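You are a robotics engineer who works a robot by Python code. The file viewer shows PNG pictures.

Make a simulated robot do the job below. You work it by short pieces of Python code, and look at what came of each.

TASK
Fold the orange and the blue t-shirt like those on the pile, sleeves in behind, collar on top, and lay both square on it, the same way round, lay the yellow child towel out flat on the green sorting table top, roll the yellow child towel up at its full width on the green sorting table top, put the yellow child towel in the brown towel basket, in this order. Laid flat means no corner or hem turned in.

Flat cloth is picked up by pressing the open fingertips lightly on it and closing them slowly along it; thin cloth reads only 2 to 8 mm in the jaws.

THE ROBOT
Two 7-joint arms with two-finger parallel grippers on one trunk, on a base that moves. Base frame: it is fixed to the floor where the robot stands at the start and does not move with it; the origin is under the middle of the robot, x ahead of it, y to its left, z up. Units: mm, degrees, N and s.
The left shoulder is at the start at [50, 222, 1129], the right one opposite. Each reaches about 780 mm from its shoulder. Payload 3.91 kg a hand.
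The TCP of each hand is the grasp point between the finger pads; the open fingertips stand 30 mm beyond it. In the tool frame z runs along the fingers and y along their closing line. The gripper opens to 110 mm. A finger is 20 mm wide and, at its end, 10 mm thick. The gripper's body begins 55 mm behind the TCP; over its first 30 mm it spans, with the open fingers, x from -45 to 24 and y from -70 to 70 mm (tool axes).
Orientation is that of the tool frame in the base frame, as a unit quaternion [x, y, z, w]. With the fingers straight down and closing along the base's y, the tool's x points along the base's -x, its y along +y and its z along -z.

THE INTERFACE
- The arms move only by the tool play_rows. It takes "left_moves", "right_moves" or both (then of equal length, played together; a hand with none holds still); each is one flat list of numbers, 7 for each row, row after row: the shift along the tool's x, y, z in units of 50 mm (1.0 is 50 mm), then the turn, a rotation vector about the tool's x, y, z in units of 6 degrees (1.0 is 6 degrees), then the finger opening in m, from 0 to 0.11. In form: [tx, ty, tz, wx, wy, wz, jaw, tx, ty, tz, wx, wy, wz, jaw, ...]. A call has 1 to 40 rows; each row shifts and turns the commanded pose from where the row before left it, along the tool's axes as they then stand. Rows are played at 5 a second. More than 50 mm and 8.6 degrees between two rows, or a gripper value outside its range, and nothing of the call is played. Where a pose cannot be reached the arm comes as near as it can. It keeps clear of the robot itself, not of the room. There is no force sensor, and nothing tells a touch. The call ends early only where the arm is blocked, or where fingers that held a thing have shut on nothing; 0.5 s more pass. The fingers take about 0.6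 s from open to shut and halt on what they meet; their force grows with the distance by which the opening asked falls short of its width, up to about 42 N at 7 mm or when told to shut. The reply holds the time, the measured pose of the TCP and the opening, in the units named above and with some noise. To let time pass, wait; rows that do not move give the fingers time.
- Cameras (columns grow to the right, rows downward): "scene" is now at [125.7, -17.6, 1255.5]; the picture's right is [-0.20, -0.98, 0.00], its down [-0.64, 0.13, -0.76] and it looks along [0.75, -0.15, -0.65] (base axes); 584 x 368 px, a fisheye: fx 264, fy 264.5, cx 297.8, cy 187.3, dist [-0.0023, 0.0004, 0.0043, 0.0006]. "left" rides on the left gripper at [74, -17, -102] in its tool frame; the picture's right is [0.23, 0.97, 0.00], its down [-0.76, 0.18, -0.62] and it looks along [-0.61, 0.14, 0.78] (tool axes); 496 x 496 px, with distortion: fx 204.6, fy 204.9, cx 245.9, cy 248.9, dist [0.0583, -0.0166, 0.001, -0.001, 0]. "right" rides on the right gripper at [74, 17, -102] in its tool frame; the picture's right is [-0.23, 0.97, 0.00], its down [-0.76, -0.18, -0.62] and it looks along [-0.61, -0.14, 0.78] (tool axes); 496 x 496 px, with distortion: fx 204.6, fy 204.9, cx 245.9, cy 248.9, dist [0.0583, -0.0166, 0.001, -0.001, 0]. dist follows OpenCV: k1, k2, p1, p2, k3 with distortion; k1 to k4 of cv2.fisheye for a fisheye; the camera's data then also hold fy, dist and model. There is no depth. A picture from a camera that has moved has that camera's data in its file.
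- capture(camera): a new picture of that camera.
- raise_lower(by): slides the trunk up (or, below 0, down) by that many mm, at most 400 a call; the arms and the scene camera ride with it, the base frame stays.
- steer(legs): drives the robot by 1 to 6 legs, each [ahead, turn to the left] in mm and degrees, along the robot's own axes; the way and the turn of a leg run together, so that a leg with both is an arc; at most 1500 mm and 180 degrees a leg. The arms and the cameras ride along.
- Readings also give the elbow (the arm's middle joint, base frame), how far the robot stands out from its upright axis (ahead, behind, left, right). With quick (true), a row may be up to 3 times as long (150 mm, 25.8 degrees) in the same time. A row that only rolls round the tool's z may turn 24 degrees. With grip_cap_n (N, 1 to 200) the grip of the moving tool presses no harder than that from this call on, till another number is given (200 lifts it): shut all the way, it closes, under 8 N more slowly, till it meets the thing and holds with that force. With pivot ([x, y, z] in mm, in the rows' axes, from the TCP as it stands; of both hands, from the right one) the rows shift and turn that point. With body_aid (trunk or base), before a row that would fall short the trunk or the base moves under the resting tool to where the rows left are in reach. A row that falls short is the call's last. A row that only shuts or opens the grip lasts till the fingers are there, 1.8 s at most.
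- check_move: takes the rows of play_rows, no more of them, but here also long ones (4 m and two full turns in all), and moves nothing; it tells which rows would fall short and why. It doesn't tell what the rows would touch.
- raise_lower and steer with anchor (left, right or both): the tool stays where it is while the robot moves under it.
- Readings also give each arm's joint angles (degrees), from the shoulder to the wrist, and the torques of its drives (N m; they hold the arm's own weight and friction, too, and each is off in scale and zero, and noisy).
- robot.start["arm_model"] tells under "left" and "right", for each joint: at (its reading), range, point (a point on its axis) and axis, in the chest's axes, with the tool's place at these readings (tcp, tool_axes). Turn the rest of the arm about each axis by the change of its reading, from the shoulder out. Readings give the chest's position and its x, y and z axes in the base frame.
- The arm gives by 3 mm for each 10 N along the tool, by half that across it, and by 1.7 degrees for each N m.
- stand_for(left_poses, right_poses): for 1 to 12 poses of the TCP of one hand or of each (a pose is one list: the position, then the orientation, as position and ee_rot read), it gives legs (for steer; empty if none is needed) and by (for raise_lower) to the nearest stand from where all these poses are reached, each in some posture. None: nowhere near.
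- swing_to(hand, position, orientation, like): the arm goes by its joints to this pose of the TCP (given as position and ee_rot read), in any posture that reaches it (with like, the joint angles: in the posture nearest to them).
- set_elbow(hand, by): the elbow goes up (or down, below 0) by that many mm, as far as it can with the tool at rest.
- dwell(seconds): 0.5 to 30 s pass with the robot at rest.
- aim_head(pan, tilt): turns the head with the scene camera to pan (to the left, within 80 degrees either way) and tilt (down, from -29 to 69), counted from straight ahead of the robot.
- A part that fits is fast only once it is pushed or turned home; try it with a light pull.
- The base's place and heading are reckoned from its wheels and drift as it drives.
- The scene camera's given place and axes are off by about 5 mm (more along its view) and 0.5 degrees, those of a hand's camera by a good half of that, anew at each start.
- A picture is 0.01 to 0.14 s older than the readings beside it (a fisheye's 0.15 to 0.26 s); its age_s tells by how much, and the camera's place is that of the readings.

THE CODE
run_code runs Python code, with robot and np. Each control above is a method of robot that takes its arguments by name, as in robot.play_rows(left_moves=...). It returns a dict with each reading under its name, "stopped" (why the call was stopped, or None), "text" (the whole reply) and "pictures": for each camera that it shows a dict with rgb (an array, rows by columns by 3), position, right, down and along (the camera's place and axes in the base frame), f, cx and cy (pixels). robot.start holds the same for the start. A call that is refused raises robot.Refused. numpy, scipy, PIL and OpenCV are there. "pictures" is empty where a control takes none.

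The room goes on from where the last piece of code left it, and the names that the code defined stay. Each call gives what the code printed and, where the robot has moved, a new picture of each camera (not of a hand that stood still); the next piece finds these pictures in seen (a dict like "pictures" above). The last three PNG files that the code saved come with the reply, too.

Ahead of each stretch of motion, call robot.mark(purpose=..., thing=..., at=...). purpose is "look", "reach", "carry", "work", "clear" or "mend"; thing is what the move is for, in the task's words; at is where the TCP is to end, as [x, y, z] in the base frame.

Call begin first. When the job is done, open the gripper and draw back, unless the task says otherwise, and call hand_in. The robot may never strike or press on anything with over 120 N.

Request:
begin()

```text
The code runs in /workdir/runs/start0.
time: 0.0
left_position: [335.4, 224.6, 1221.6]
left_ee_rot: [0.0, 1.0, 0.0, 0.0]
left_finger_gap: 109.9
left_joint angles: [-15.8, 137.7, 49.8, 101.4, 140.6, -99.9, 44.2]
left_joint torques: [7.24, 5.29, 4.73, -4.7, -0.01, -0.07, -0.01]
left_elbow: [125.0, 411.0, 1347.0]
right_position: [325.1, -105.6, 1226.6]
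right_ee_rot: [0.0, 1.0, 0.001, 0.001]
right_finger_gap: 109.9
right_joint angles: [150.4, 29.7, -108.3, 97.9, -37.7, 98.4, -116.5]
right_joint torques: [7.5, -0.46, 4.05, -4.01, 0.02, -0.03, 0.01]
right_elbow: [188.0, -353.0, 1358.0]
trunk travel left (down, up): [-371.0, 112.0]
robot x, y, heading: [-2.8, 2.8, 0.1]
stands out: [380.0, 290.0, 490.0, 420.0]
chest position: [0.0, -0.0, 1128.6]
chest axes: [[1.0, 0.0, 0.0], [0.0, 1.0, 0.0], [0.0, 0.0, 1.0]]
head pan, tilt: [-11.6, 40.4]
at 0 s; pictures: scene, right, left
```

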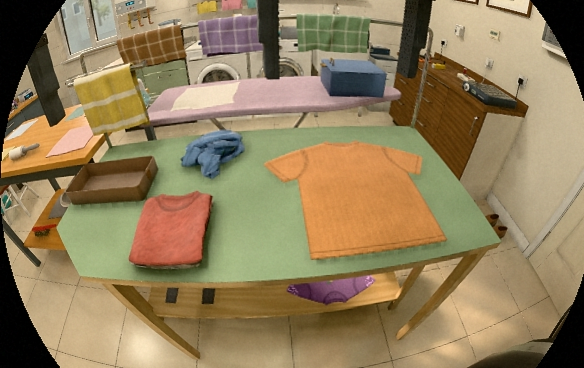

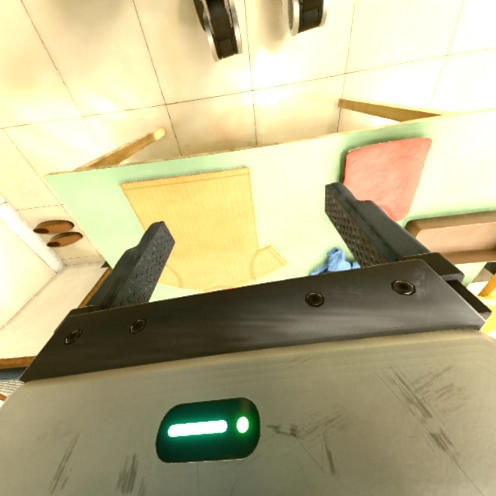

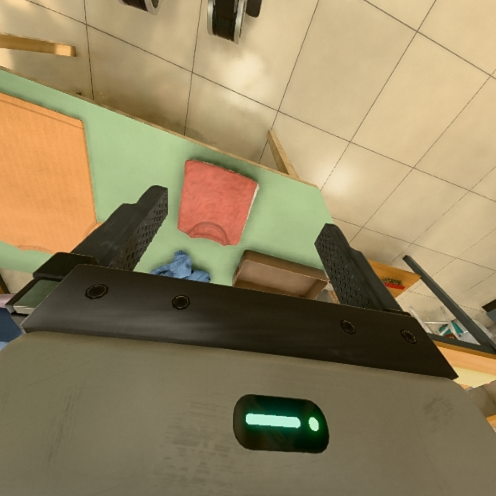

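```python
import numpy as np, cv2, json
from PIL import Image
s=robot.start
print([k for k in s.keys()])
for c,p in s['pictures'].items():
    print(c,{k:(v if k!='rgb' else v.shape) for k,v in p.items()})
print(json.dumps(s['arm_model'],default=lambda o:np.array(o).tolist()))
def up(p,name,f=3,box=None):
    im=p['rgb'] if isinstance(p,dict) else p
    if box: im=im[box[1]:box[3],box[0]:box[2]]
    Image.fromarray(im).resize((int(im.shape[1]*f),int(im.shape[0]*f)),Image.LANCZOS).save(name)
up(s['pictures']['scene'],'a.png',3)
up(s['pictures']['left'],'b.png',2)
up(s['pictures']['right'],'c.png',2)
print(s['text'])
```

```text
['stopped', 'text', 'time', 'left_position', 'left_ee_rot', 'left_finger_gap', 'left_joint angles', 'left_joint torques', 'left_elbow', 'right_position', 'right_ee_rot', 'right_finger_gap', 'right_joint angles', 'right_joint torques', 'right_elbow', 'trunk travel left (down, up)', 'robot x, y, heading', 'stands out', 'chest position', 'chest axes', 'head pan, tilt', 'pictures', 'arm_model']
scene {'position': array([ 125.7,  -17.6, 1255.5]), 'right': array([-0.2012, -0.9796,  0.    ]), 'down': array([-0.635 ,  0.1304, -0.7614]), 'along': array([ 0.7458, -0.1532, -0.6483]), 'f': 264.0, 'cx': 297.8, 'cy': 187.3, 'fy': 264.5, 'dist': array([-0.0023,  0.0004,  0.0043,  0.0006]), 'model': 'fisheye', 'age_s': 0.179, 'rgb': (368, 584, 3)}
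right {'position': array([ 251.6,  -87.9, 1328.4]), 'right': array([ 2.274e-01,  9.737e-01, -2.000e-04]), 'down': array([ 0.7611, -0.1776,  0.6239]), 'along': array([ 0.6075, -0.142 , -0.7815]), 'f': 204.6, 'cx': 245.9, 'cy': 248.9, 'fy': 204.9, 'dist': array([ 0.0583, -0.0166,  0.001 , -0.001 ,  0.    ]), 'model': 'radial', 'age_s': 0.05, 'rgb': (496, 496, 3)}
left {'position': array([ 260.6,  207.9, 1323.9]), 'right': array([-0.2285,  0.9736, -0.0025]), 'down': array([0.7618, 0.1805, 0.6221]), 'along': array([ 0.6061,  0.1402, -0.7829]), 'f': 204.6, 'cx': 245.9, 'cy': 248.9, 'fy': 204.9, 'dist': array([ 0.0583, -0.0166,  0.001 , -0.001 ,  0.    ]), 'model': 'radial', 'age_s': 0.033, 'rgb': (496, 496, 3)}
{"left": {"at": [-15.76, 137.66, 49.78, 101.4, 140.55, -99.91, 44.22], "range": [[-66.0, 170.0], [-23.0, 147.0], [-147.0, 147.0], [2.0, 144.0], [-164.0, 164.0], [-115.0, 115.0], [-172.0, 172.0]], "point": [[50.0, 157.8, 0.0], [50.0, 222.2, 0.0], [67.9, 282.4, 63.5], [125.0, 411.4, 218.1], [197.0, 359.1, 249.2], [335.4, 224.7, 283.0], [335.4, 224.7, 228.0]], "axis": [[0.0, -1.0, 0.0], [0.9624, 0.0, -0.2716], [-0.2008, -0.6735, -0.7114], [0.6168, 0.4773, -0.626], [-0.7064, 0.6864, -0.1727], [-0.6969, -0.7172, 0.0002], [-0.0003, 0.0005, 1.0]], "slides": [false, false, false, false, false, false, false], "tcp": [335.4, 224.6, 93.0], "tool_axes": [[-1.0, -0.0008, -0.0003], [-0.0008, 1.0, -0.0005], [0.0003, -0.0005, -1.0]]}, "right": {"at": [150.38, 29.74, -108.25, 97.93, -37.73, 98.36, -116.47], "range": [[-66.0, 170.0], [-23.0, 147.0], [-147.0, 147.0], [2.0, 144.0], [-164.0, 164.0], [-115.0, 115.0], [-172.0, 172.0]], "point": [[50.0, -157.8, 0.0], [50.0, -222.2, 0.0], [88.3, -266.5, 67.4], [187.8, -353.4, 229.7], [238.4, -279.3, 259.0], [324.8, -106.0, 288.0], [324.9, -105.9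, 233.0]], "axis": [[0.0, -1.0, 0.0], [0.8693, 0.0, -0.4943], [0.4292, -0.496, 0.7548], [-0.7488, 0.272, 0.6045], [0.4411, 0.8852, 0.1481], [-0.895, 0.4461, -0.0009], [0.002, 0.002, -1.0]], "slides": [false, false, false, false, false, false, false], "tcp": [325.1, -105.6, 98.0], "tool_axes": [[-1.0, 0.0004, -0.002], [0.0004, 1.0, 0.002], [0.002, 0.002, -1.0]]}}
time: 0.0
left_position: [335.4, 224.6, 1221.6]
left_ee_rot: [0.0, 1.0, 0.0, 0.0]
left_finger_gap: 109.9
left_joint angles: [-15.8, 137.7, 49.8, 101.4, 140.6, -99.9, 44.2]
left_joint torques: [7.24, 5.29, 4.73, -4.7, -0.01, -0.07, -0.01]
left_elbow: [125.0, 411.0, 1347.0]
right_position: [325.1, -105.6, 1226.6]
right_ee_rot: [0.0, 1.0, 0.001, 0.001]
right_finger_gap: 109.9
right_joint angles: [150.4, 29.7, -108.3, 97.9, -37.7, 98.4, -116.5]
right_joint torques: [7.5, -0.46, 4.05, -4.01, 0.02, -0.03, 0.01]
right_elbow: [188.0, -353.0, 1358.0]
trunk travel left (down, up): [-371.0, 112.0]
robot x, y, heading: [-2.8, 2.8, 0.1]
stands out: [380.0, 290.0, 490.0, 420.0]
chest position: [0.0, -0.0, 1128.6]
chest axes: [[1.0, 0.0, 0.0], [0.0, 1.0, 0.0], [0.0, 0.0, 1.0]]
head pan, tilt: [-11.6, 40.4]
at 0 s; pictures: a.png, b.png, c.png
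```

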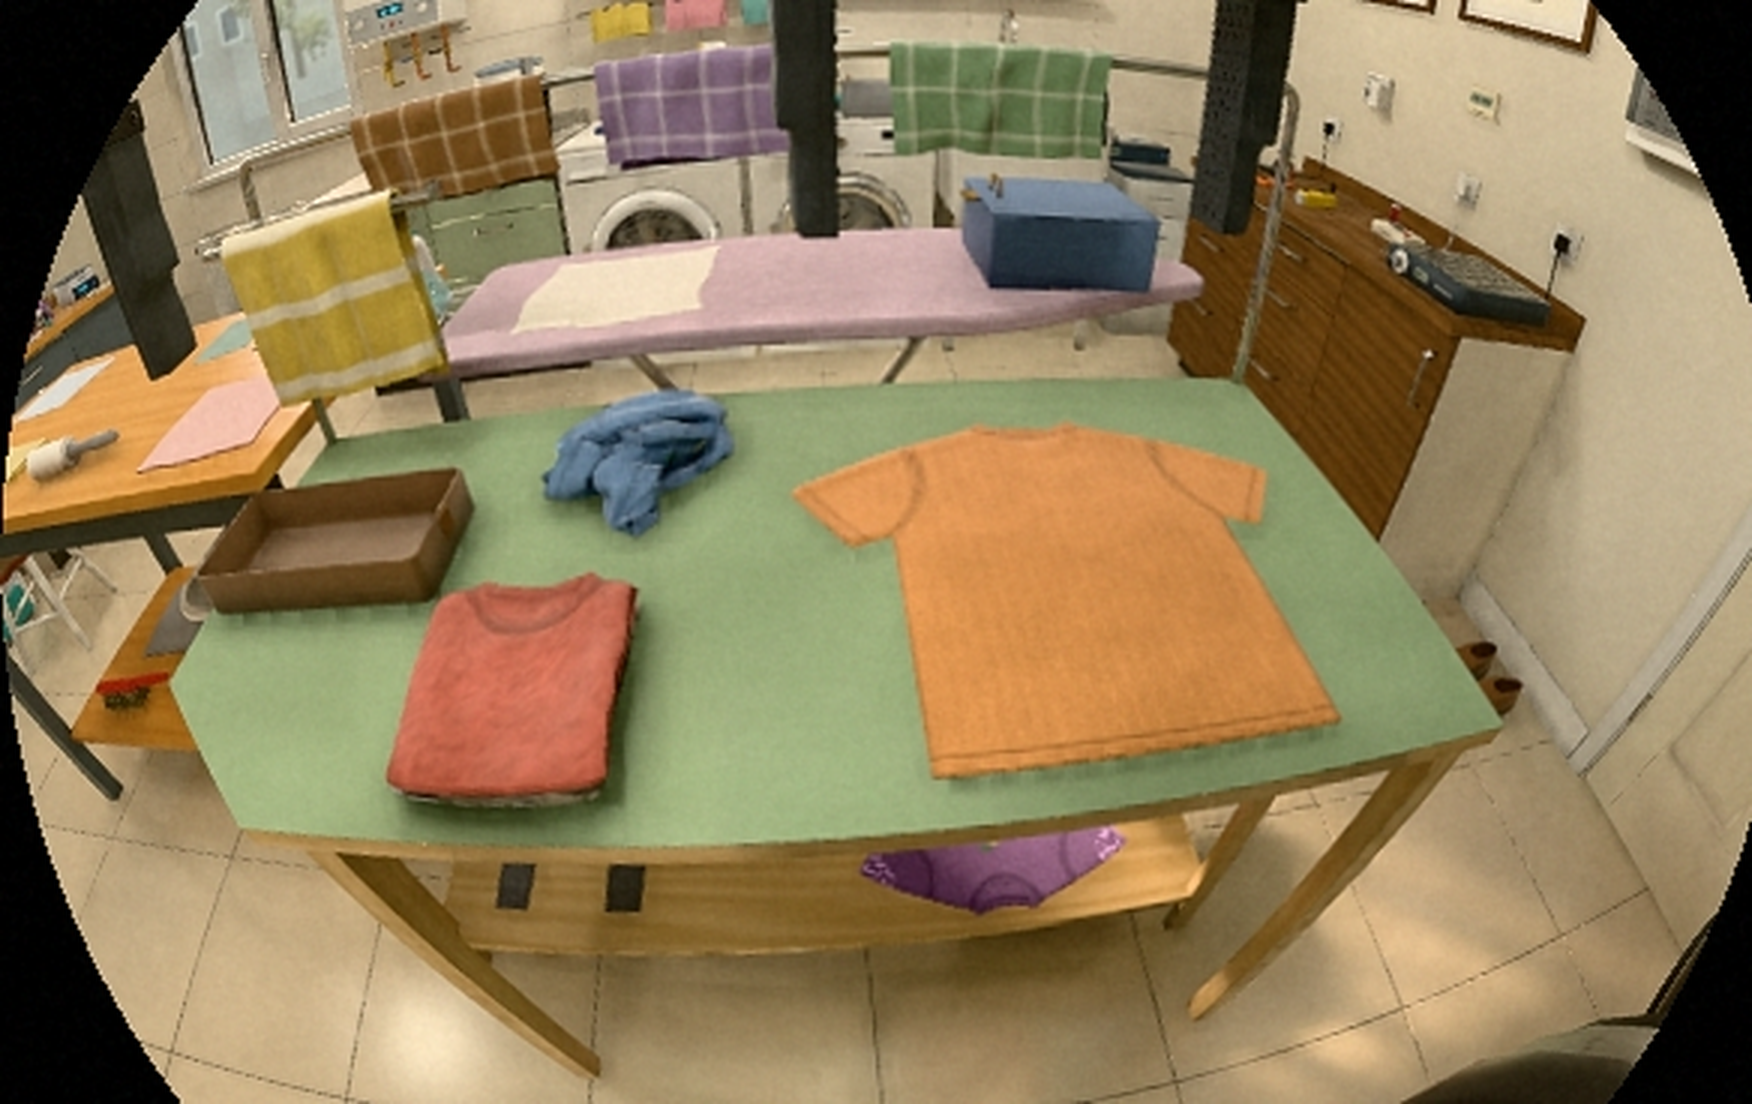

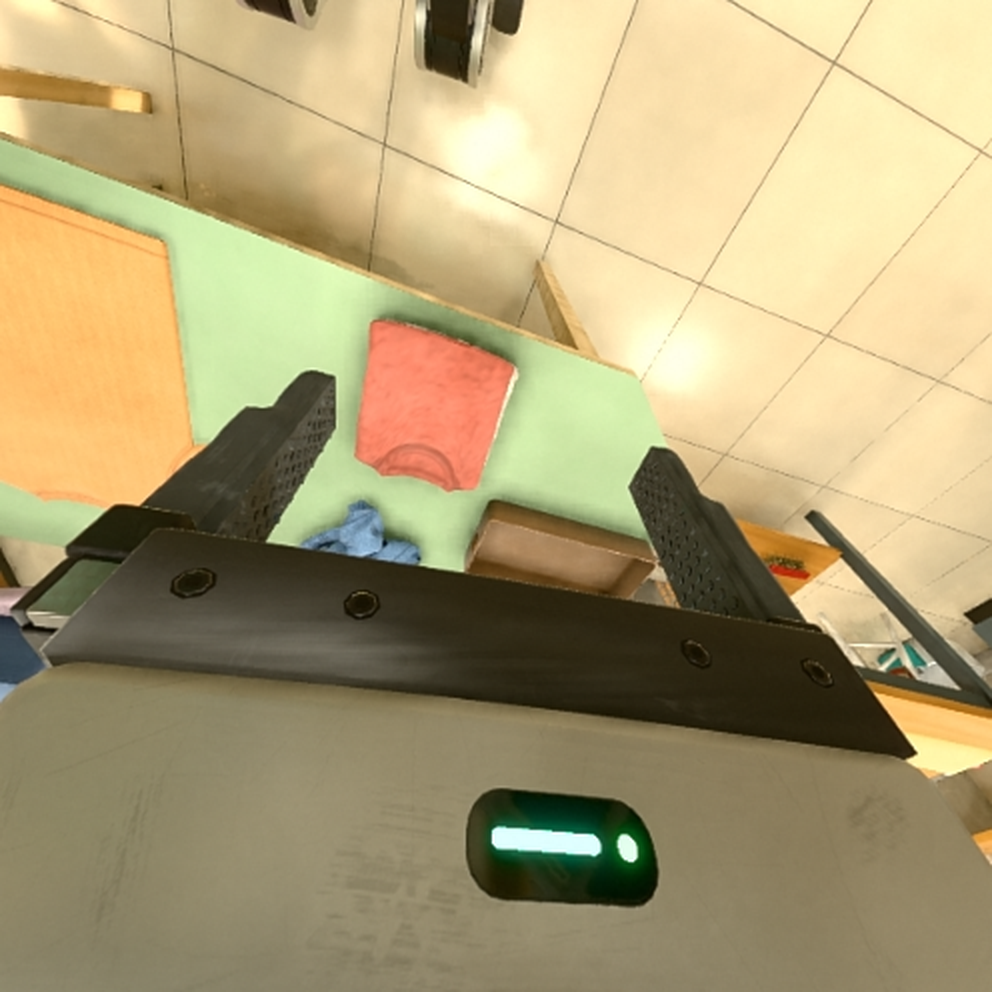

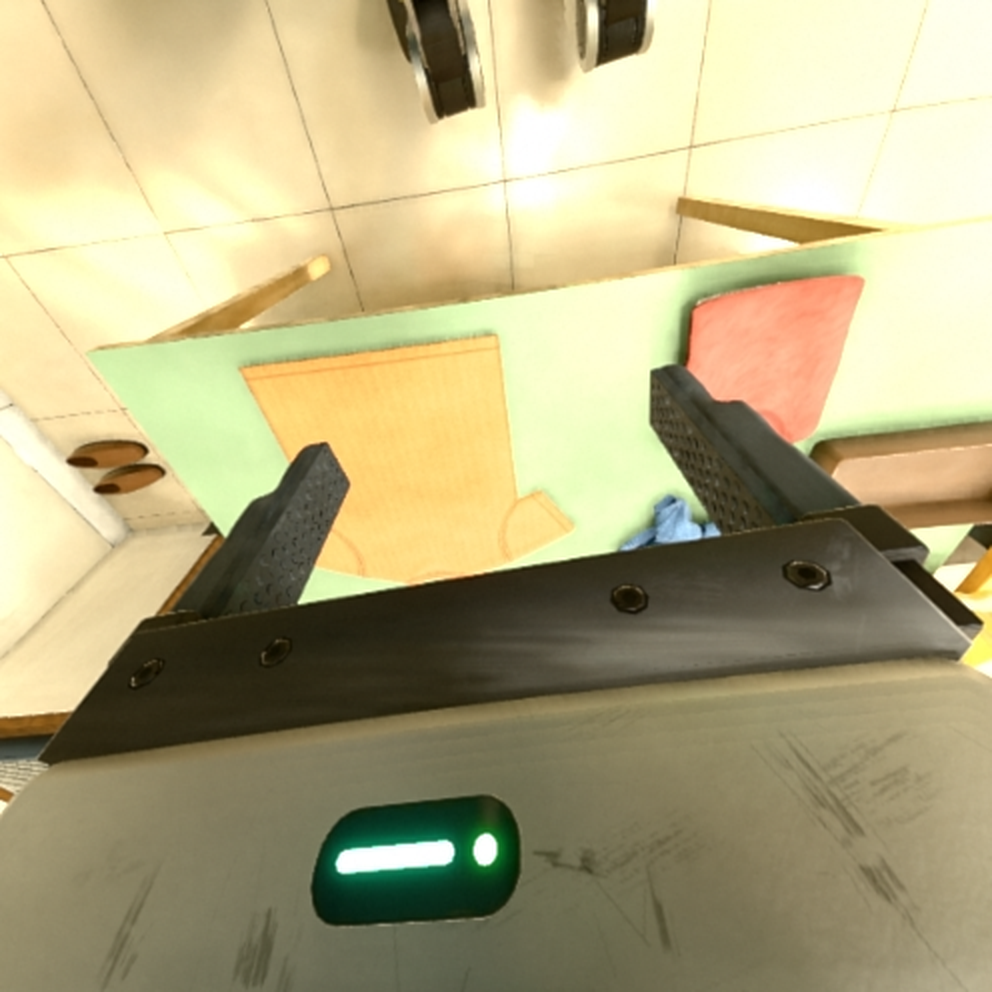

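```python
from scipy.spatial.transform import Rotation as Rot, Slerp
def Kof(p): return np.array([[p['f'],0,p['cx']],[0,p.get('fy',p['f']),p['cy']],[0,0,1.]])
def Rof(p): return np.array([p['right'],p['down'],p['along']],float)
def ray(p,uv):
    uv=np.array(uv,float).reshape(-1,1,2)
    if p['model']=='fisheye': n=cv2.fisheye.undistortPoints(uv,Kof(p),np.array(p['dist'],float)).reshape(-1,2)
    else: n=cv2.undistortPointsIter(uv,Kof(p),np.array(p['dist'],float),None,None,(3,50,1e-9)).reshape(-1,2)
    d=np.c_[n,np.ones(len(n))]@Rof(p)
    return d/np.linalg.norm(d,axis=1)[:,None]
def onz(p,uv,z):
    d=ray(p,uv); o=np.array(p['position'],float)
    r=o+d*((z-o[2])/d[:,2])[:,None]
    return r[0] if len(r)==1 else r
def proj(p,X):
    X=np.array(X,float).reshape(-1,3); c=(X-np.array(p['position']))@Rof(p).T
    K=Kof(p); D=np.array(p['dist'],float)
    if p['model']=='fisheye':
        r=np.hypot(c[:,0],c[:,1]); th=np.arctan2(r,c[:,2]); t2=th*th
        td=th*(1+D[0]*t2+D[1]*t2**2+D[2]*t2**3+D[3]*t2**4)
        x=c[:,0]/np.maximum(r,1e-9)*td; y=c[:,1]/np.maximum(r,1e-9)*td
        bad=th>1.45
    else:
        z=np.maximum(c[:,2],1e-6); a=c[:,0]/z;b=c[:,1]/z;r2=a*a+b*b
        k=1+D[0]*r2+D[1]*r2**2+D[4]*r2**3
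        x=a*k+2*D[2]*a*b+D[3]*(r2+2*a*a); y=b*k+D[2]*(r2+2*b*b)+2*D[3]*a*b
        bad=(c[:,2]<=0)|(r2>3.6)
    uv=np.c_[K[0,0]*x+K[0,2],K[1,1]*y+K[1,2]]
    uv[bad]=-1000
    return uv
def tri(obs):
    A=np.zeros((3,3));b=np.zeros(3);L=[]
    for p,uv in obs:
        d=ray(p,uv)[0];o=np.array(p['position'],float);M=np.eye(3)-np.outer(d,d);A+=M;b+=M@o;L.append((M,o))
    X=np.linalg.solve(A,b)
    return X.round(1),[round(float(np.linalg.norm(M@(X-o))),1) for M,o in L]
P0=s['pictures'];S,L_,R_=P0['scene'],P0['left'],P0['right']
def d3(u,v):return ((u+.5)/3-.5,(v+.5)/3-.5)
def d2(u,v):return ((u+.5)/2-.5,(v+.5)/2-.5)
print('hem L',tri([(S,d3(933,776)),(L_,d2(165,240)),(R_,d2(497,335))]))
print('hem R',tri([(S,d3(1339,720)),(R_,d2(240,367))]))
print('table R',tri([(S,d3(1502,726)),(R_,d2(88,351))]))
print('table L',tri([(S,d3(239,826)),(L_,d2(637,376))]))
print('sleeve',tri([(S,d3(793,493)),(R_,d2(575,528))]))
print('sleeve',tri([(S,d3(853,546)),(R_,d2(540,490))]))
print('pile',tri([(S,d3(388,780)),(L_,d2(516,366)),(R_,d2(863,278))]))
print('pile',tri([(S,d3(602,787)),(L_,d2(373,322)),(R_,d2(694,304))]))
print('pile',tri([(S,d3(636,588)),(L_,d2(356,457))]))
```

```text
hem L (array([ 405.9, -109.2,  816.7]), [9.0, 5.6, 8.8])
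hem R (array([ 377.4, -430.8,  815.6]), [9.6, 9.6])
table R (array([ 323.2, -598.5,  809.4]), [9.1, 9.1])
table L (array([417.3, 426.2, 827. ]), [2.6, 2.6])
sleeve (array([747.6, -52.7, 816.4]), [6.7, 6.7])
sleeve (array([649.2, -96.5, 822.3]), [7.8, 7.8])
pile (array([435.5, 272.5, 841.7]), [7.2, 5.2, 6.8])
pile (array([421.4, 107.2, 838.5]), [6.5, 0.9, 7.2])
pile (array([604.1,  93.9, 847.4]), [1.8, 1.8])
at 0 s; pictures: none, as the robot has not moved
```

```python
from PIL import ImageDraw
def ortho(p,z,xr=(250,1150),yr=(-700,700),sc=1.0,grid=100,name=None,marks=()):
    xs=np.arange(xr[1],xr[0],-1/sc); ys=np.arange(yr[1],yr[0],-1/sc)
    Y,X=np.meshgrid(ys,xs)
    uv=proj(p,np.c_[X.ravel(),Y.ravel(),np.full(X.size,z)]).astype(np.float32)
    im=cv2.remap(p['rgb'],uv[:,0].reshape(X.shape),uv[:,1].reshape(X.shape),cv2.INTER_CUBIC)
    if name:
        I=Image.fromarray(im);d=ImageDraw.Draw(I,'RGBA')
        if grid:
            for x in np.arange(np.ceil(xr[0]/grid)*grid,xr[1],grid):
                r=(xr[1]-x)*sc;d.line([(0,r),(I.width,r)],fill=(255,255,255,70));d.text((2,r-11),str(int(x)),fill=(255,255,0,255))
            for y in np.arange(np.ceil(yr[0]/grid)*grid,yr[1],grid):
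                c=(yr[1]-y)*sc;d.line([(c,0),(c,I.height)],fill=(255,255,255,70));d.text((c+2,2),str(int(y)),fill=(255,255,0,255))
        for m in marks:
            r=(xr[1]-m[0])*sc;c=(yr[1]-m[1])*sc;d.ellipse([c-3,r-3,c+3,r+3],outline=(255,0,255,255))
        I.save(name)
    return im
ortho(S,817,name='a.png');ortho(L_,817,name='b.png');ortho(R_,817,name='c.png');
```

```text
at 0 s; pictures: a.png, b.png, c.png
```

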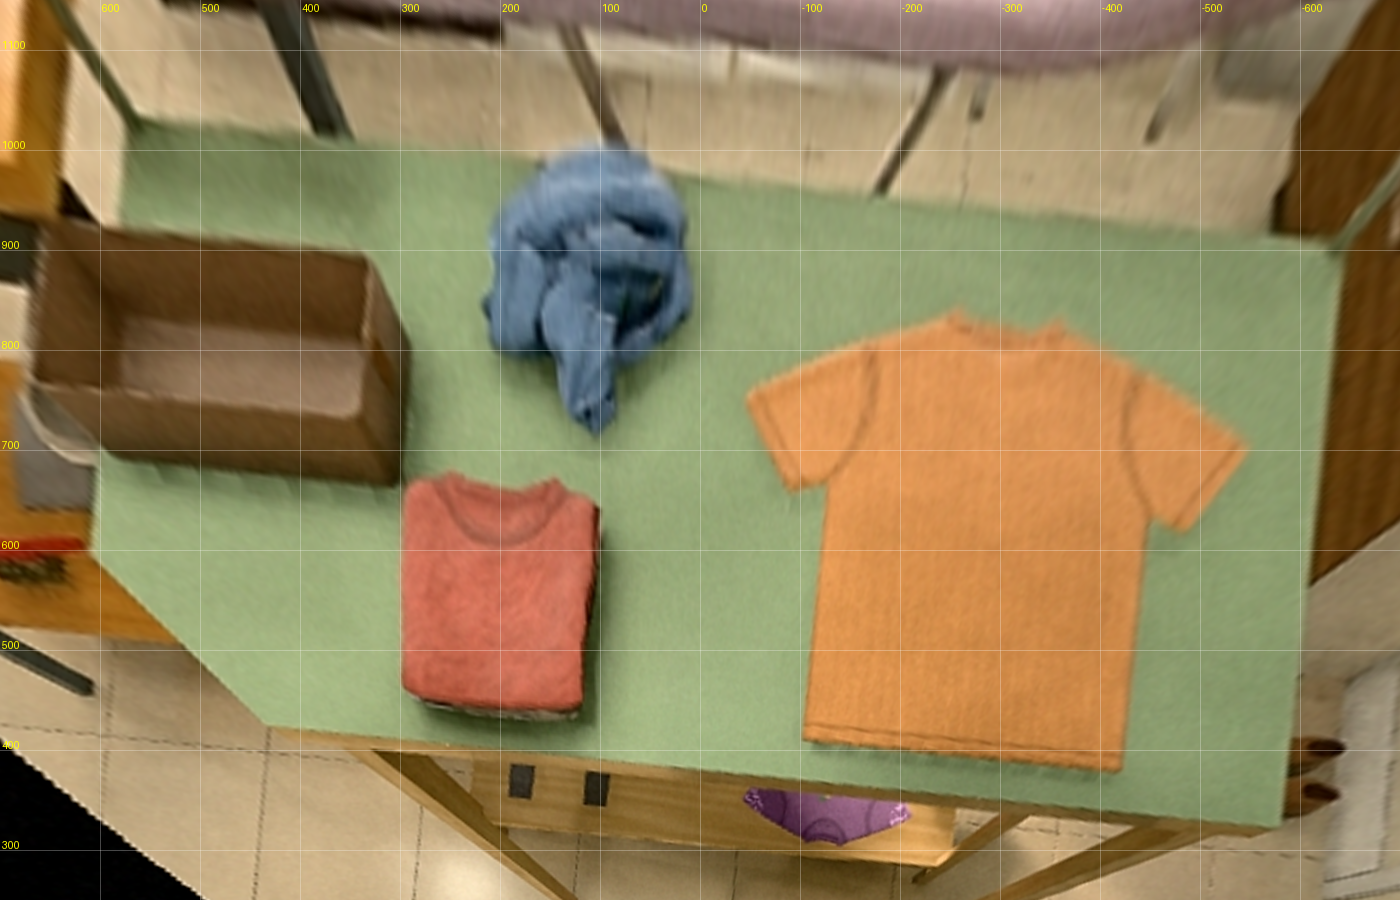

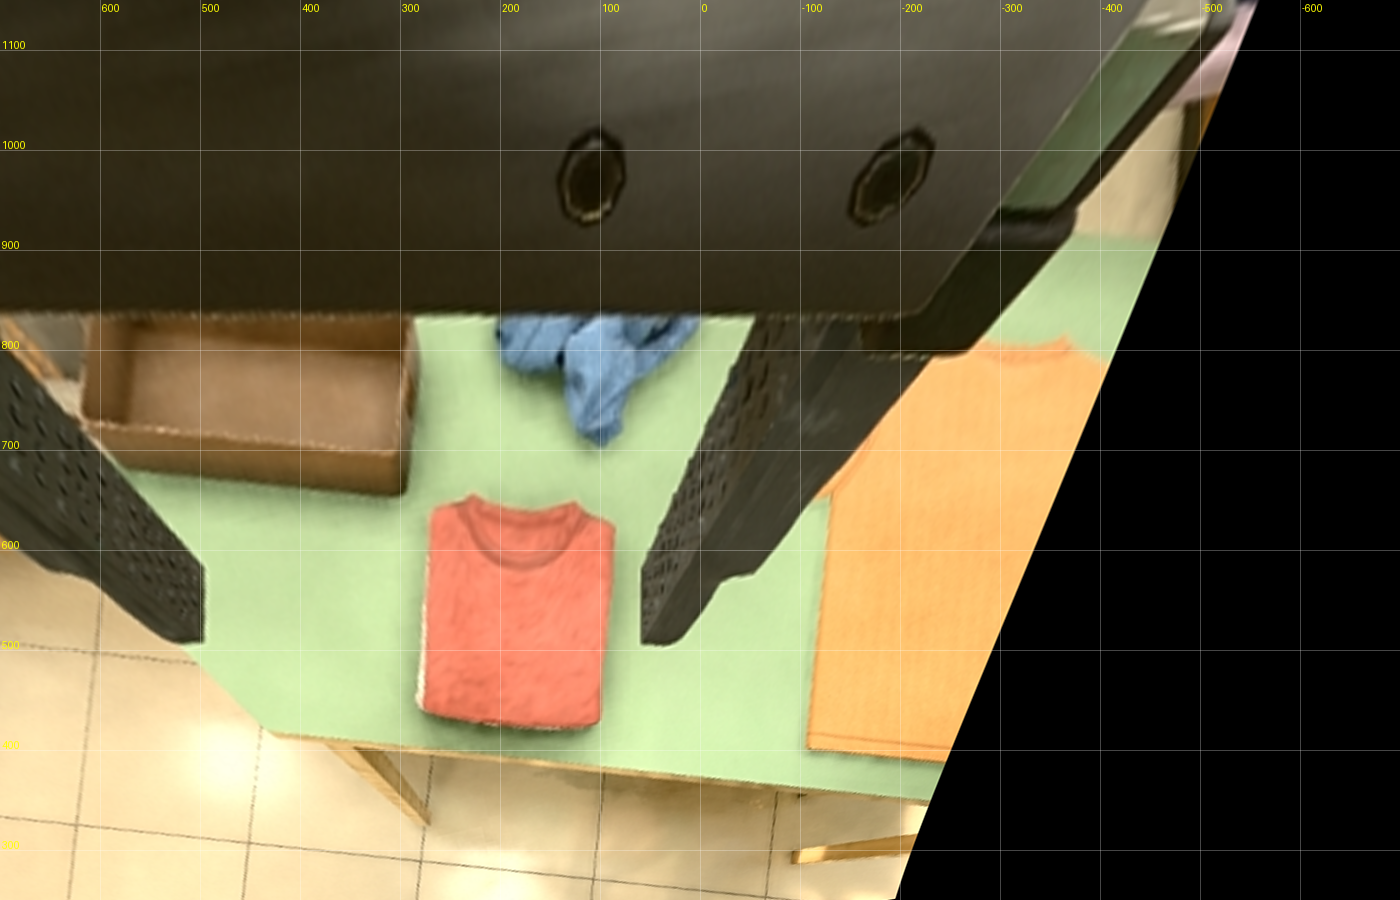

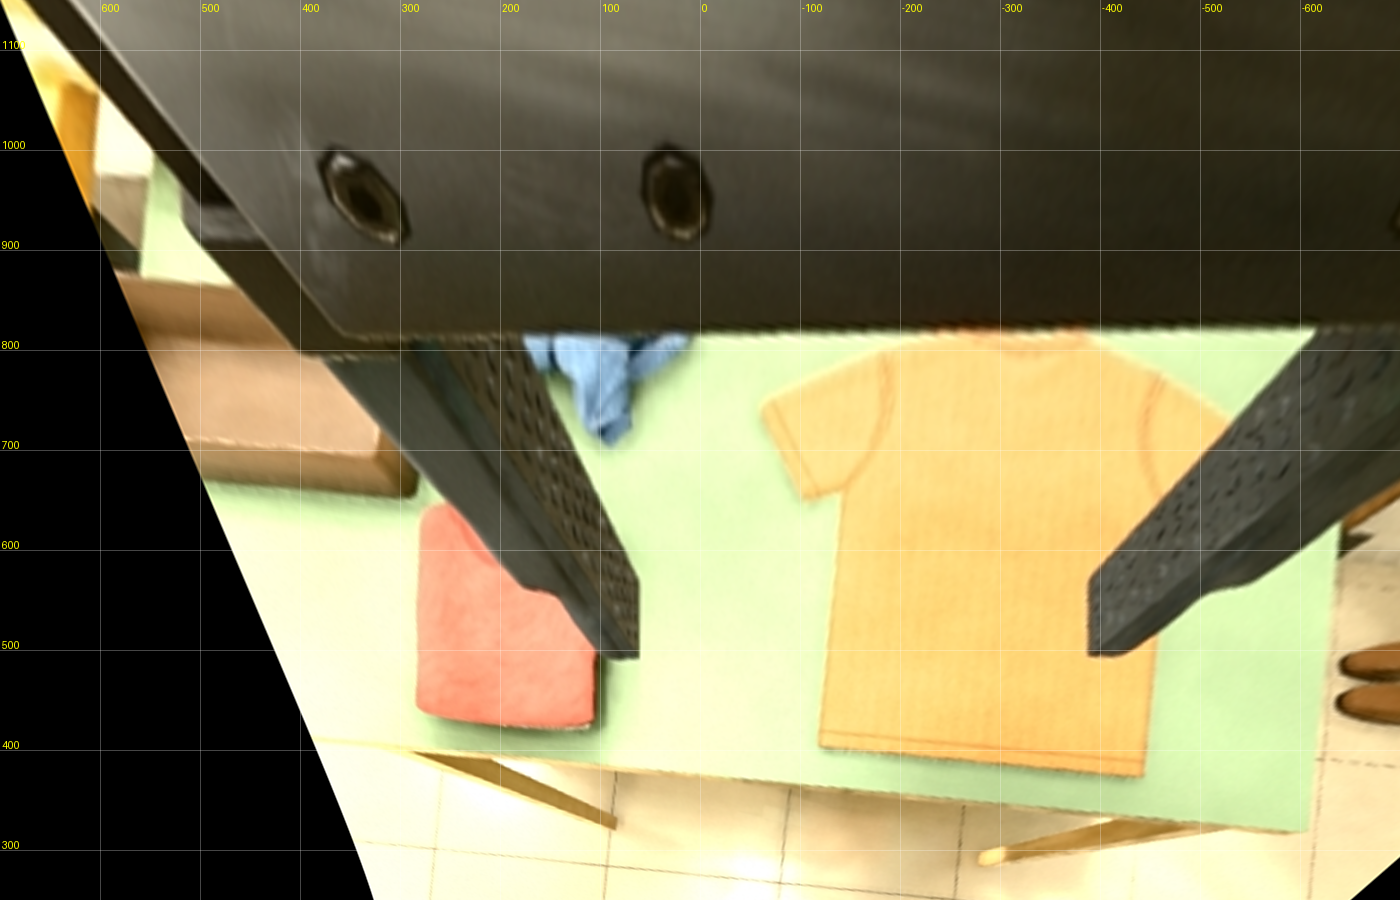

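```python
print('foot L',tri([(S,d3(596,1072)),(L_,d2(540,262)),(R_,d2(680,205))]), onz(S,d3(596,1072),0))
print('foot R',tri([(S,d3(1195,1015)),(L_,d2(150,102)),(R_,d2(322,264))]), onz(S,d3(1195,1015),0))
print('far foot R',onz(S,d3(1170,928),0))
for z in (150,200,250,300): print(z,onz(S,d3(1197,890),z).round(),onz(S,d3(860,945),z).round(),onz(S,d3(480,950),z).round())
print('wheel',tri([(L_,d2(450,82)),(R_,d2(617,64))]),tri([(L_,d2(290,22)),(R_,d2(457,116))]))
a=ortho(L_,0,xr=(-200,1000),yr=(-800,800),sc=.6,name='a.png')
a=ortho(R_,0,xr=(-200,1000),yr=(-800,800),sc=.6,name='b.png')
up(S,'c.png',6,(50,40,200,170))
```

```text
foot L (array([441.6, 371.9,  29.6]), [14.0, 14.7, 14.8]) [461.6876762  390.44898088   0.        ]
foot R (array([ 356.4, -584.2,   -6.7]), [19.1, 13.1, 19.8]) [ 365.80198063 -564.83252324    0.        ]
far foot R [ 531.03168579 -583.26024085    0.        ]
150 [ 530. -584.  150.] [573. -59. 150.] [626. 532. 150.]
200 [ 512. -559.  200.] [552. -57. 200.] [603. 507. 200.]
250 [ 494. -533.  250.] [532. -55. 250.] [580. 483. 250.]
300 [ 475. -507.  300.] [512. -53. 300.] [558. 458. 300.]
wheel (array([185.5, 121.4, 415.3]), [1.2, 1.2]) (array([ 177.3, -132.7,  356. ]), [3.5, 3.5])
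at 0 s; pictures: a.png, b.png, c.png
```

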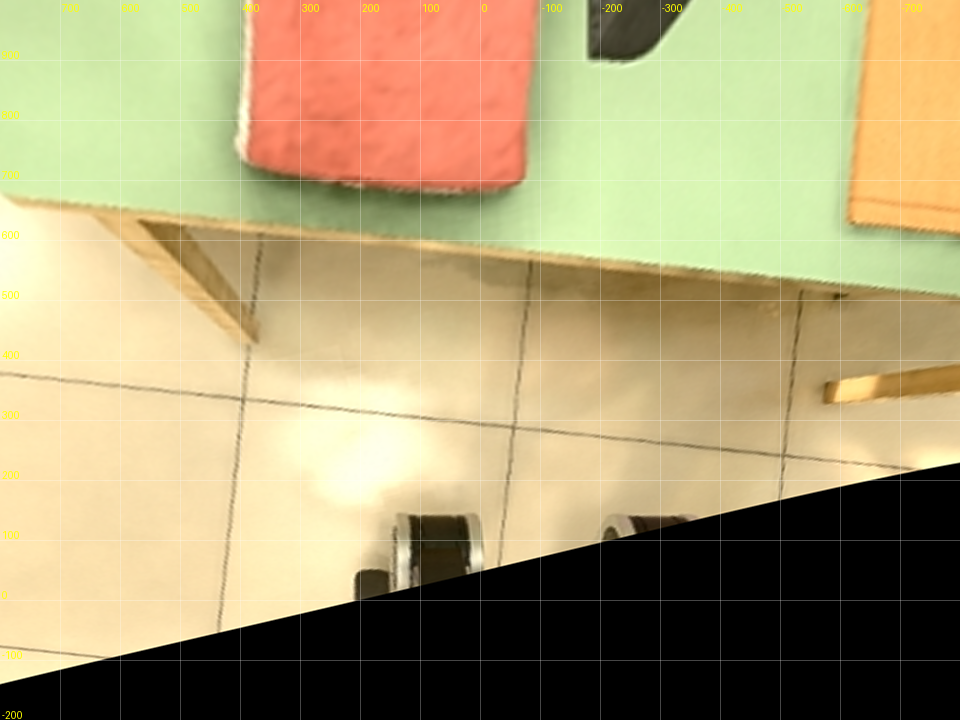

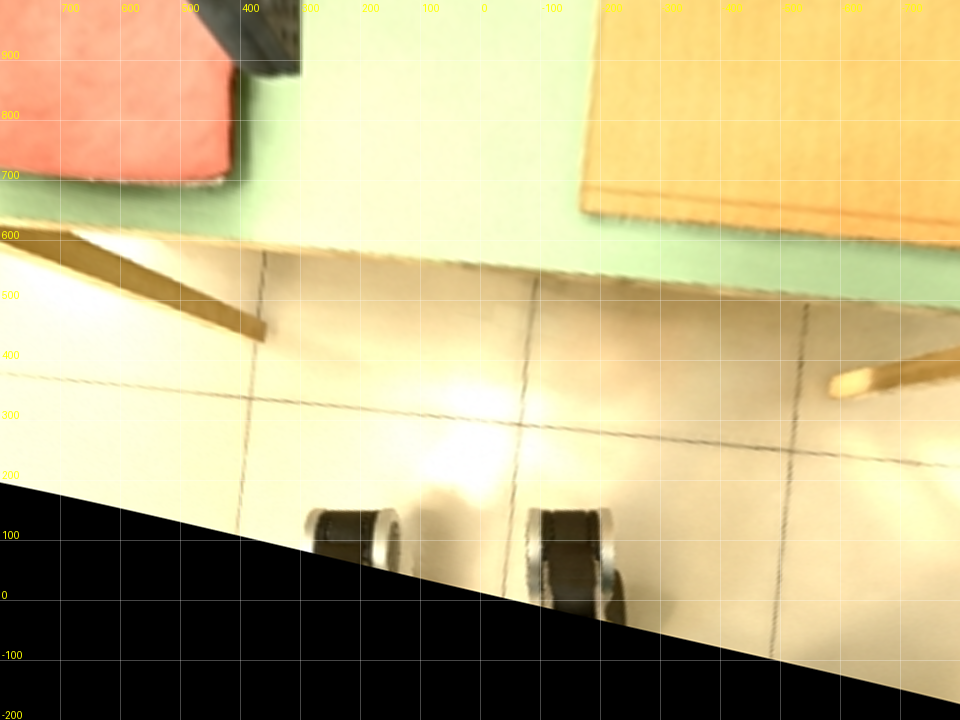

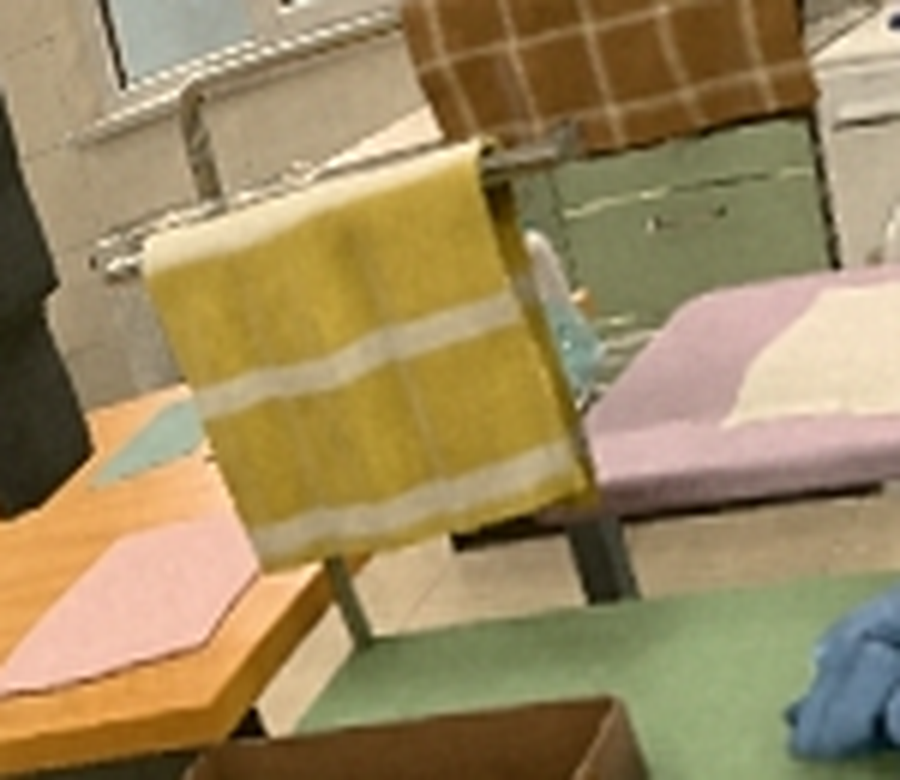

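```python
from scipy.optimize import least_squares
AM=s['arm_model']
def FK(h,q):
    m=AM[h];R=np.eye(3);t=np.zeros(3);pts=[]
    for i in range(7):
        a=np.array(m['axis'][i],float);a/=np.linalg.norm(a);p=np.array(m['point'][i],float)
        pts.append(R@p+t)
        Ri=Rot.from_rotvec(a*np.radians(q[i]-m['at'][i])).as_matrix()
        t=R@(p-Ri@p)+t;R=R@Ri
    return R@np.array(m['tcp'])+t, R@np.array(m['tool_axes']).T, np.array(pts)
def IK(h,p,R,q0):
    rg=np.array(AM[h]['range'])
    def f(q):
        a,B,_=FK(h,q)
        return np.r_[a-p,200*Rot.from_matrix(R.T@B).as_rotvec(),0.002*(q-q0)]
    r=least_squares(f,np.clip(q0,rg[:,0]+2.1,rg[:,1]-2.1),bounds=(rg[:,0]+2,rg[:,1]-2))
    return r.x,np.linalg.norm(r.fun[:6])
R0=np.diag([-1.,1,-1])
def ori(yaw=0,fwd=0,side=0,spin=0):
    # fingers down; spin about vertical first, then fingers lean to point ahead (fwd) / to the left (side), all in a frame yawed by yaw
    return (Rot.from_euler('z',yaw,degrees=True)*Rot.from_euler('x',side,degrees=True)*Rot.from_euler('y',-fwd,degrees=True)*Rot.from_euler('z',spin,degrees=True)).as_matrix()@R0
def quat(R): return Rot.from_matrix(R).as_quat().tolist()
print(ori(0,30)[:,2],ori(0,0,30)[:,2])
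for P in ([750,-50,835],[820,-200,835],[900,-200,835],[950,-200,835]):
    print(P,robot.stand_for(left_poses=[P+quat(ori(-5))]))
print(robot.stand_for(left_poses=[[745,-60,835]+quat(ori(-5)),[720,-360,835]+quat(ori(-5)),[395,-430,835]+quat(ori(-5))],right_poses=[[425,-125,835]+quat(ori(-5)),[700,-540,835]+quat(ori(-5))]))
```

```text
[ 0.5        0.        -0.8660254] [ 0.         0.5       -0.8660254]
[750, -50, 835] {'stopped': None, 'text': 'legs: [[0.0, -18.4], [237.2, 0.0], [0.0, 3.4]]\nby: 0.0', 'legs': [[0.0, -18.4], [237.2, 0.0], [0.0, 3.4]], 'by': 0.0, 'pictures': {}}
[820, -200, 835] {'stopped': None, 'text': 'legs: [[0.0, -45.0], [212.1, 0.0], [0.0, -15.0]]\nby: -100.0', 'legs': [[0.0, -45.0], [212.1, 0.0], [0.0, -15.0]], 'by': -100.0, 'pictures': {}}
[900, -200, 835] {'stopped': None, 'text': 'legs: [[0.0, -56.3], [270.4, 0.0], [0.0, -3.7]]\nby: -100.0', 'legs': [[0.0, -56.3], [270.4, 0.0], [0.0, -3.7]], 'by': -100.0, 'pictures': {}}
[950, -200, 835] {'stopped': None, 'text': 'legs: [[0.0, -38.7], [1440.7, 0.0], [0.0, 53.7]]\nby: -100.0', 'legs': [[0.0, -38.7], [1440.7, 0.0], [0.0, 53.7]], 'by': -100.0, 'pictures': {}}
{'stopped': None, 'text': 'legs: None\nby: None', 'legs': None, 'by': None, 'pictures': {}}
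at 0 s; pictures: scene
```

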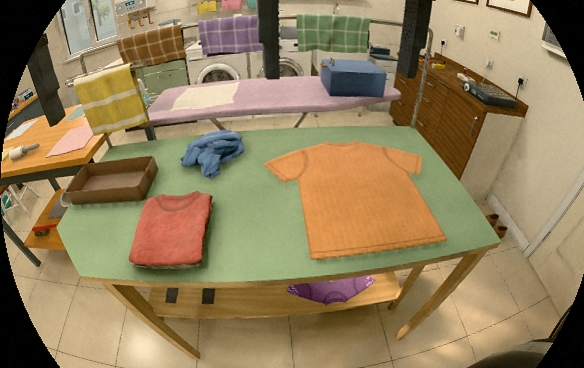

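```python
H=('left','right')
ST={'r':s}
CMD={h:[np.array(s[h+'_position'],float),Rot.from_quat(s[h+'_ee_rot']).as_matrix(),0.11] for h in H}
def meas(h,r=None):
    r=r or ST['r']; return np.array(r[h+'_position'],float),Rot.from_quat(r[h+'_ee_rot']).as_matrix()
def sync(hs=H):
    for h in hs: CMD[h][0],CMD[h][1]=meas(h)
def torows(start,poses):
    p,R=start[0],start[1];out=[]
    for q,Q,g in poses:
        out+=list(R.T@(q-p)/50)+list(np.degrees(Rot.from_matrix(R.T@Q).as_rotvec())/6)+[float(np.clip(g,0,0.11))]
        p,R=q,Q
    return [float(x) for x in out]
def Rz(a): return Rot.from_euler('z',a,degrees=True).as_matrix()
def asnow(stand,p,R):
    x,y,hd=ST['r']['robot x, y, heading']
    M=Rz(hd-stand[2]);return M@(np.array(p,float)-[stand[0],stand[1],0])+[x,y,0],M@R
def chk(stand=None,**W):
    kw={}
    for h,ws in W.items():
        ps=[(asnow(stand,p,R) if stand is not None else (np.array(p,float),R))+(g,) for p,R,g in ws]
        kw[h+'_moves']=torows(CMD[h],ps)
    try: return robot.check_move(**kw)['text']
    except robot.Refused as e: return 'REFUSED '+str(e)
O=np.array([397,-281,0.]);an=-5.2
def sh(a,b,z): return O+Rz(an)@np.array([a,b,z])
for stand in [(175,-258,-5),(182,-170,-12)]:
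    print(stand)
    print(' leftfold',chk(stand,left=[(sh(320,215,900),ori(an,10),.05),(sh(320,215,835),ori(an,10),.05),(sh(320,88,950),ori(an,10),0),(sh(320,-40,850),ori(an,10,30),0)],
       right=[(sh(25,150,900),ori(an),.05),(sh(25,150,835),ori(an),.05),(sh(25,88,890),ori(an),0),(sh(25,26,850),ori(an,0,30),0)]))
    print(' rightfold',chk(stand,right=[(sh(320,-215,900),ori(an,10),.05),(sh(320,-215,835),ori(an,10),.05),(sh(320,-88,950),ori(an,10),0),(sh(320,40,850),ori(an,10,-30),0)],
       left=[(sh(25,-150,900),ori(an),.05),(sh(25,-150,835),ori(an),.05),(sh(25,-88,890),ori(an),0),(sh(25,-26,850),ori(an,0,-30),0)]))
```

```text
(175, -258, -5)
 leftfold left hand would fall short: row 1, 2, 3, 4 (row 1: joint 1, 2 at its end (1 is at the shoulder); short by 14.0 mm and 0.0 degrees; no clear posture reaches the last pose from here; it does with the base 100.0 mm ahead and 0.0 to the left; it does with the tool turned by [-10.0, -8.0, -7.0] degrees about the base axes; with body_aid the robot looks for a place from which the rows are in reach)
 rightfold left hand would fall short: row 1, 2, 3, 4 (row 1: joint 2 at its end (1 is at the shoulder); short by 310.0 mm and 0.0 degrees; another posture of the arm reaches the last pose; with body_aid the robot looks for a place from which the rows are in reach)
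right hand would fall short: row 4 (row 4: joint 2 at its end (1 is at the shoulder); short by 13.0 mm and 2.0 degrees; no clear posture reaches the last pose from here; it does with the base 100.0 mm ahead and 0.0 to the left; it does with the tool turned by [10.0, -8.0, 7.0] degrees about the base axes; with body_aid the robot looks for a place from which the rows are in reach)
(182, -170, -12)
 leftfold left hand would fall short: row 1, 2, 3, 4 (row 1: joint 1, 2 at its end (1 is at the shoulder); short by 18.0 mm and 1.0 degrees; no clear posture reaches the last pose from here; it does with the base 100.0 mm ahead and 0.0 to the left and the trunk moved by -150.0; it does with the tool turned by [-19.0, -19.0, -14.0] degrees about the base axes; with body_aid the robot looks for a place from which the rows are in reach)
 rightfold left hand would fall short: row 1, 2, 3, 4 (row 1: joint 2 at its end (1 is at the shoulder); short by 367.0 mm and 4.0 degrees; another posture of the arm reaches the last pose; with body_aid the robot looks for a place from which the rows are in reach)
at 0 s; pictures: scene
```

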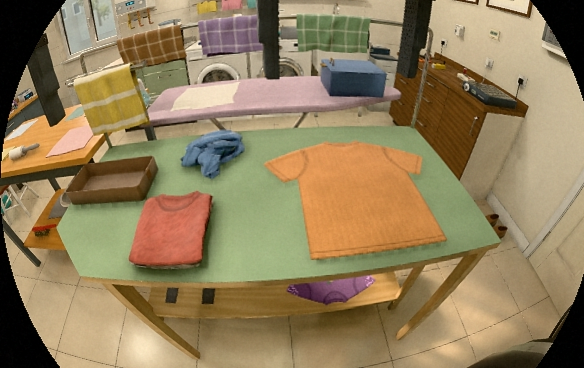

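```python
def tochest(stand,p,R,cz=1128.6):
    M=Rz(-stand[2]);return M@(np.array(p,float)-[stand[0],stand[1],cz]),M@R
def swivel(h,pts):
    S_,E,W=pts[1],pts[3],pts[5];n=(W-S_)/np.linalg.norm(W-S_)
    dn=np.array([0,0,-1.]);u=dn-n*(dn@n);u/=np.linalg.norm(u);v=np.cross(n,u)
    e=E-S_;a=np.degrees(np.arctan2(e@v,e@u))
    return a if h=='left' else -a
def IKs(h,p,R,sw,q0):
    def f(q):
        a,B,pts=FK(h,q)
        return np.r_[a-p,200*Rot.from_matrix(R.T@B).as_rotvec(),0.5*(swivel(h,pts)-sw)]
    r=least_squares(f,np.array(q0,float),method='lm')
    q=r.x;rg=np.array(AM[h]['range'])
    return q,np.linalg.norm(r.fun[:6]),min((q-rg[:,0]).min(),(rg[:,1]-q).min())
for h in H: print(h,swivel(h,FK(h,AM[h]['at'])[2]))
np.set_printoptions(suppress=True,precision=1,linewidth=160)
stand=(185,-258,-5)
seed=[60,40,-60,70,-30,70,-120]
for h,nm,p,R in [('left','slv',sh(320,215,835),ori(an,10)),('left','slv2',sh(320,-40,850),ori(an,25,25)),('left','hemR',sh(25,-150,835),ori(an)),('left','hemR2',sh(25,-26,850),ori(an,0,-25)),
   ('right','hemL',sh(25,150,835),ori(an)),('right','slv',sh(320,-215,835),ori(an,10)),('left','hem',sh(25,60,835),ori(an,0,0,-90)),('left','col',sh(410,60,850),ori(an,25,0,-90))]:
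    for sw in (50,80,110):
        q,e,m=IKs(h,*tochest(stand,p,R),sw,seed);print(h,nm,sw,q,round(e,1),round(m),FK(h,q)[2][3])
```

```text
left 118.15472785184305
right 122.83334673223378
left slv 50 [  48.2   29.   -43.2   83.5 -135.1   96.3 -147.3] 0.0 19 [ 258.7  354.3 -167.3]
left slv 80 [  68.6   38.7  -77.6   83.5 -113.2   79.6 -136. ] 0.0 35 [279.2 393.2 -85.1]
left slv 110 [  93.2   36.4 -115.6   83.5  -92.6   59.9 -131.2] 0.0 31 [300.3 384.4   5.3]
left slv2 50 [  60.2  -15.2  -66.9   53.5 -166.1  101.2 -130.1] 0.0 -2 [ 298.8  126.1 -133.7]
left slv2 80 [  73.5  -12.7  -90.7   53.5 -137.6   94.8 -118. ] 0.0 10 [324.1 137.3 -81.7]
left slv2 110 [  86.7  -15.6 -114.4   53.5 -110.9   83.5 -110.4] 0.0 7 [330.9 124.8 -24.5]
left hemR 50 [  50.5  -15.6  -82.7   92.7 -128.9  107.2  -80.6] 0.0 7 [ 268.8  123.  -176.9]
left hemR 80 [  72.6  -15.7  -98.    92.7 -106.9   87.8  -70.4] 0.0 7 [317.4 122.5 -86.7]
left hemR 110 [  94.2  -21.3 -112.3   92.7  -86.9   66.   -67.7] 0.0 2 [320.3  96.7  12.4]
left hemR2 50 [  40.5   22.6  -72.6  131.6 -130.7   88.7  -87.3] 0.0 12 [ 237.7  319.  -210.6]
left hemR2 80 [  69.8   24.9  -98.1  131.6 -122.8   66.4  -70.5] 0.0 12 [310.4 329.3 -98.6]
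left hemR2 110 [  96.9   15.7 -121.   131.6 -121.9   42.7  -52.4] 0.0 12 [340.4 286.   24.5]
right hemL 50 [  50.4  -13.9  -82.4   94.7 -128.7  107.7  -80.1] 0.0 7 [ 270.4 -131.4 -179.2]
right hemL 80 [  72.6  -14.   -97.9   94.7 -107.1   87.9  -69.6] 0.0 9 [ 320.2 -131.1  -87.4]
right hemL 110 [  94.4  -19.7 -112.4   94.7  -87.6   65.8  -66.7] 0.0 3 [ 323.7 -104.4   13.6]
right slv 50 [  47.4   30.1  -42.1   84.  -135.    96.4 -148. ] 0.0 19 [ 254.4 -360.1 -167.9]
right slv 80 [  68.1   40.2  -76.9   84.  -113.2   79.6 -136.7] 0.0 35 [ 274.1 -399.6  -85.2]
right slv 110 [  93.3   38.  -115.8   84.   -92.6   59.8 -131.9] 0.0 31 [ 295.6 -391.4    5.6]
left hem 50 [  40.2   23.6  -71.7  132.6 -129.   114.2 -177.5] 0.0 -5 [ 235.7  323.7 -210.2]
left hem 80 [  69.9   26.2  -97.6  132.6 -114.4   90.4 -162.6] 0.0 9 [308.2 335.5 -97.5]
left hem 110 [  97.3   17.  -121.1  132.6 -105.2   64.2 -153.1] 0.0 11 [338.6 292.9  26.4]
left col 50 [  61.4    5.1  -55.9   58.  -147.1   78.9 -228.6] 0.0 -57 [ 317.   232.  -132.6]
left col 80 [  74.9   10.   -84.1   58.  -124.    68.6 -217.7] 0.0 -46 [336.9 254.  -75.4]
left col 110 [  89.1    7.9 -112.8   58.  -100.7   55.  -211.4] 0.0 -39 [347.2 244.5 -12.6]
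at 0 s; pictures: none, as the robot has not moved
```

```python
LOG=[]
def upd(r,resync=False):
    ST['r']={**ST['r'],**{k:v for k,v in r.items() if k not in('pictures',)}}
    if resync: sync()
    if r.get('stopped'): print('STOPPED:',r['stopped'])
    return r
def status():
    r=ST['r']
    for h in H: print(h,r[h+'_position'],'cmd',CMD[h][0].round(1),'gap',r[h+'_finger_gap'],'q',r[h+'_joint angles'],'elb',r[h+'_elbow'],'tq',r[h+'_joint torques'])
    print('t',r['time'],'base',r['robot x, y, heading'],'chest',r['chest position'],'head',r['head pan, tilt'])
robot.mark(purpose='reach',thing='orange t-shirt',at=[735,-95,900])
r=upd(robot.steer(legs=[[0,-75],[172,0],[146,69.7],[35,0]]),True);print(r['text'])
r=upd(robot.aim_head(pan=0,tilt=56))
status()
```

```text
time: 8.7
left_position: [531.3, -79.1, 1221.8]
left_ee_rot: [0.056, 0.998, 0.0, 0.0]
left_finger_gap: 109.9
left_joint angles: [-15.8, 137.7, 49.7, 101.4, 140.6, -99.9, 44.2]
left_joint torques: [7.19, 4.57, 4.77, -4.71, -0.02, -0.05, 0.01]
left_elbow: [343.0, 130.0, 1347.0]
right_position: [484.4, -405.9, 1226.6]
right_ee_rot: [0.056, 0.998, 0.001, 0.001]
right_finger_gap: 109.9
right_joint angles: [150.2, 29.7, -108.1, 97.9, -37.9, 98.4, -116.4]
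right_joint torques: [7.41, -0.95, 4.03, -4.14, 0.02, -0.06, -0.02]
right_elbow: [321.0, -637.0, 1358.0]
trunk travel left (down, up): [-371.0, 112.0]
robot x, y, heading: [168.9, -267.3, -6.5]
stands out: [380.0, 290.0, 480.0, 420.0]
chest position: [172.9, -264.7, 1128.6]
chest axes: [[0.9938, -0.1116, 0.0004], [0.1116, 0.9938, 0.0], [-0.0004, 0.0, 1.0]]
head pan, tilt: [-11.6, 40.4]
left [532.0, -79.1, 1221.7] cmd [ 531.3  -79.1 1221.8] gap 109.9 q [-15.8, 137.7, 49.7, 101.4, 140.6, -99.9, 44.2] elb [344.0, 130.0, 1347.0] tq [7.36, 5.16, 4.82, -4.75, -0.01, -0.06, 0.01]
right [485.1, -405.9, 1226.5] cmd [ 484.4 -405.9 1226.6] gap 109.9 q [150.2, 29.7, -108.1, 97.9, -37.9, 98.4, -116.4] elb [321.0, -637.0, 1358.0] tq [7.42, -0.74, 3.78, -4.15, 0.0, -0.06, 0.0]
t 9.9 base [169.1, -267.4, -6.5] chest [173.4, -264.8, 1128.6] head [-0.1, 56.0]
at 10 s; pictures: scene, right, left
```

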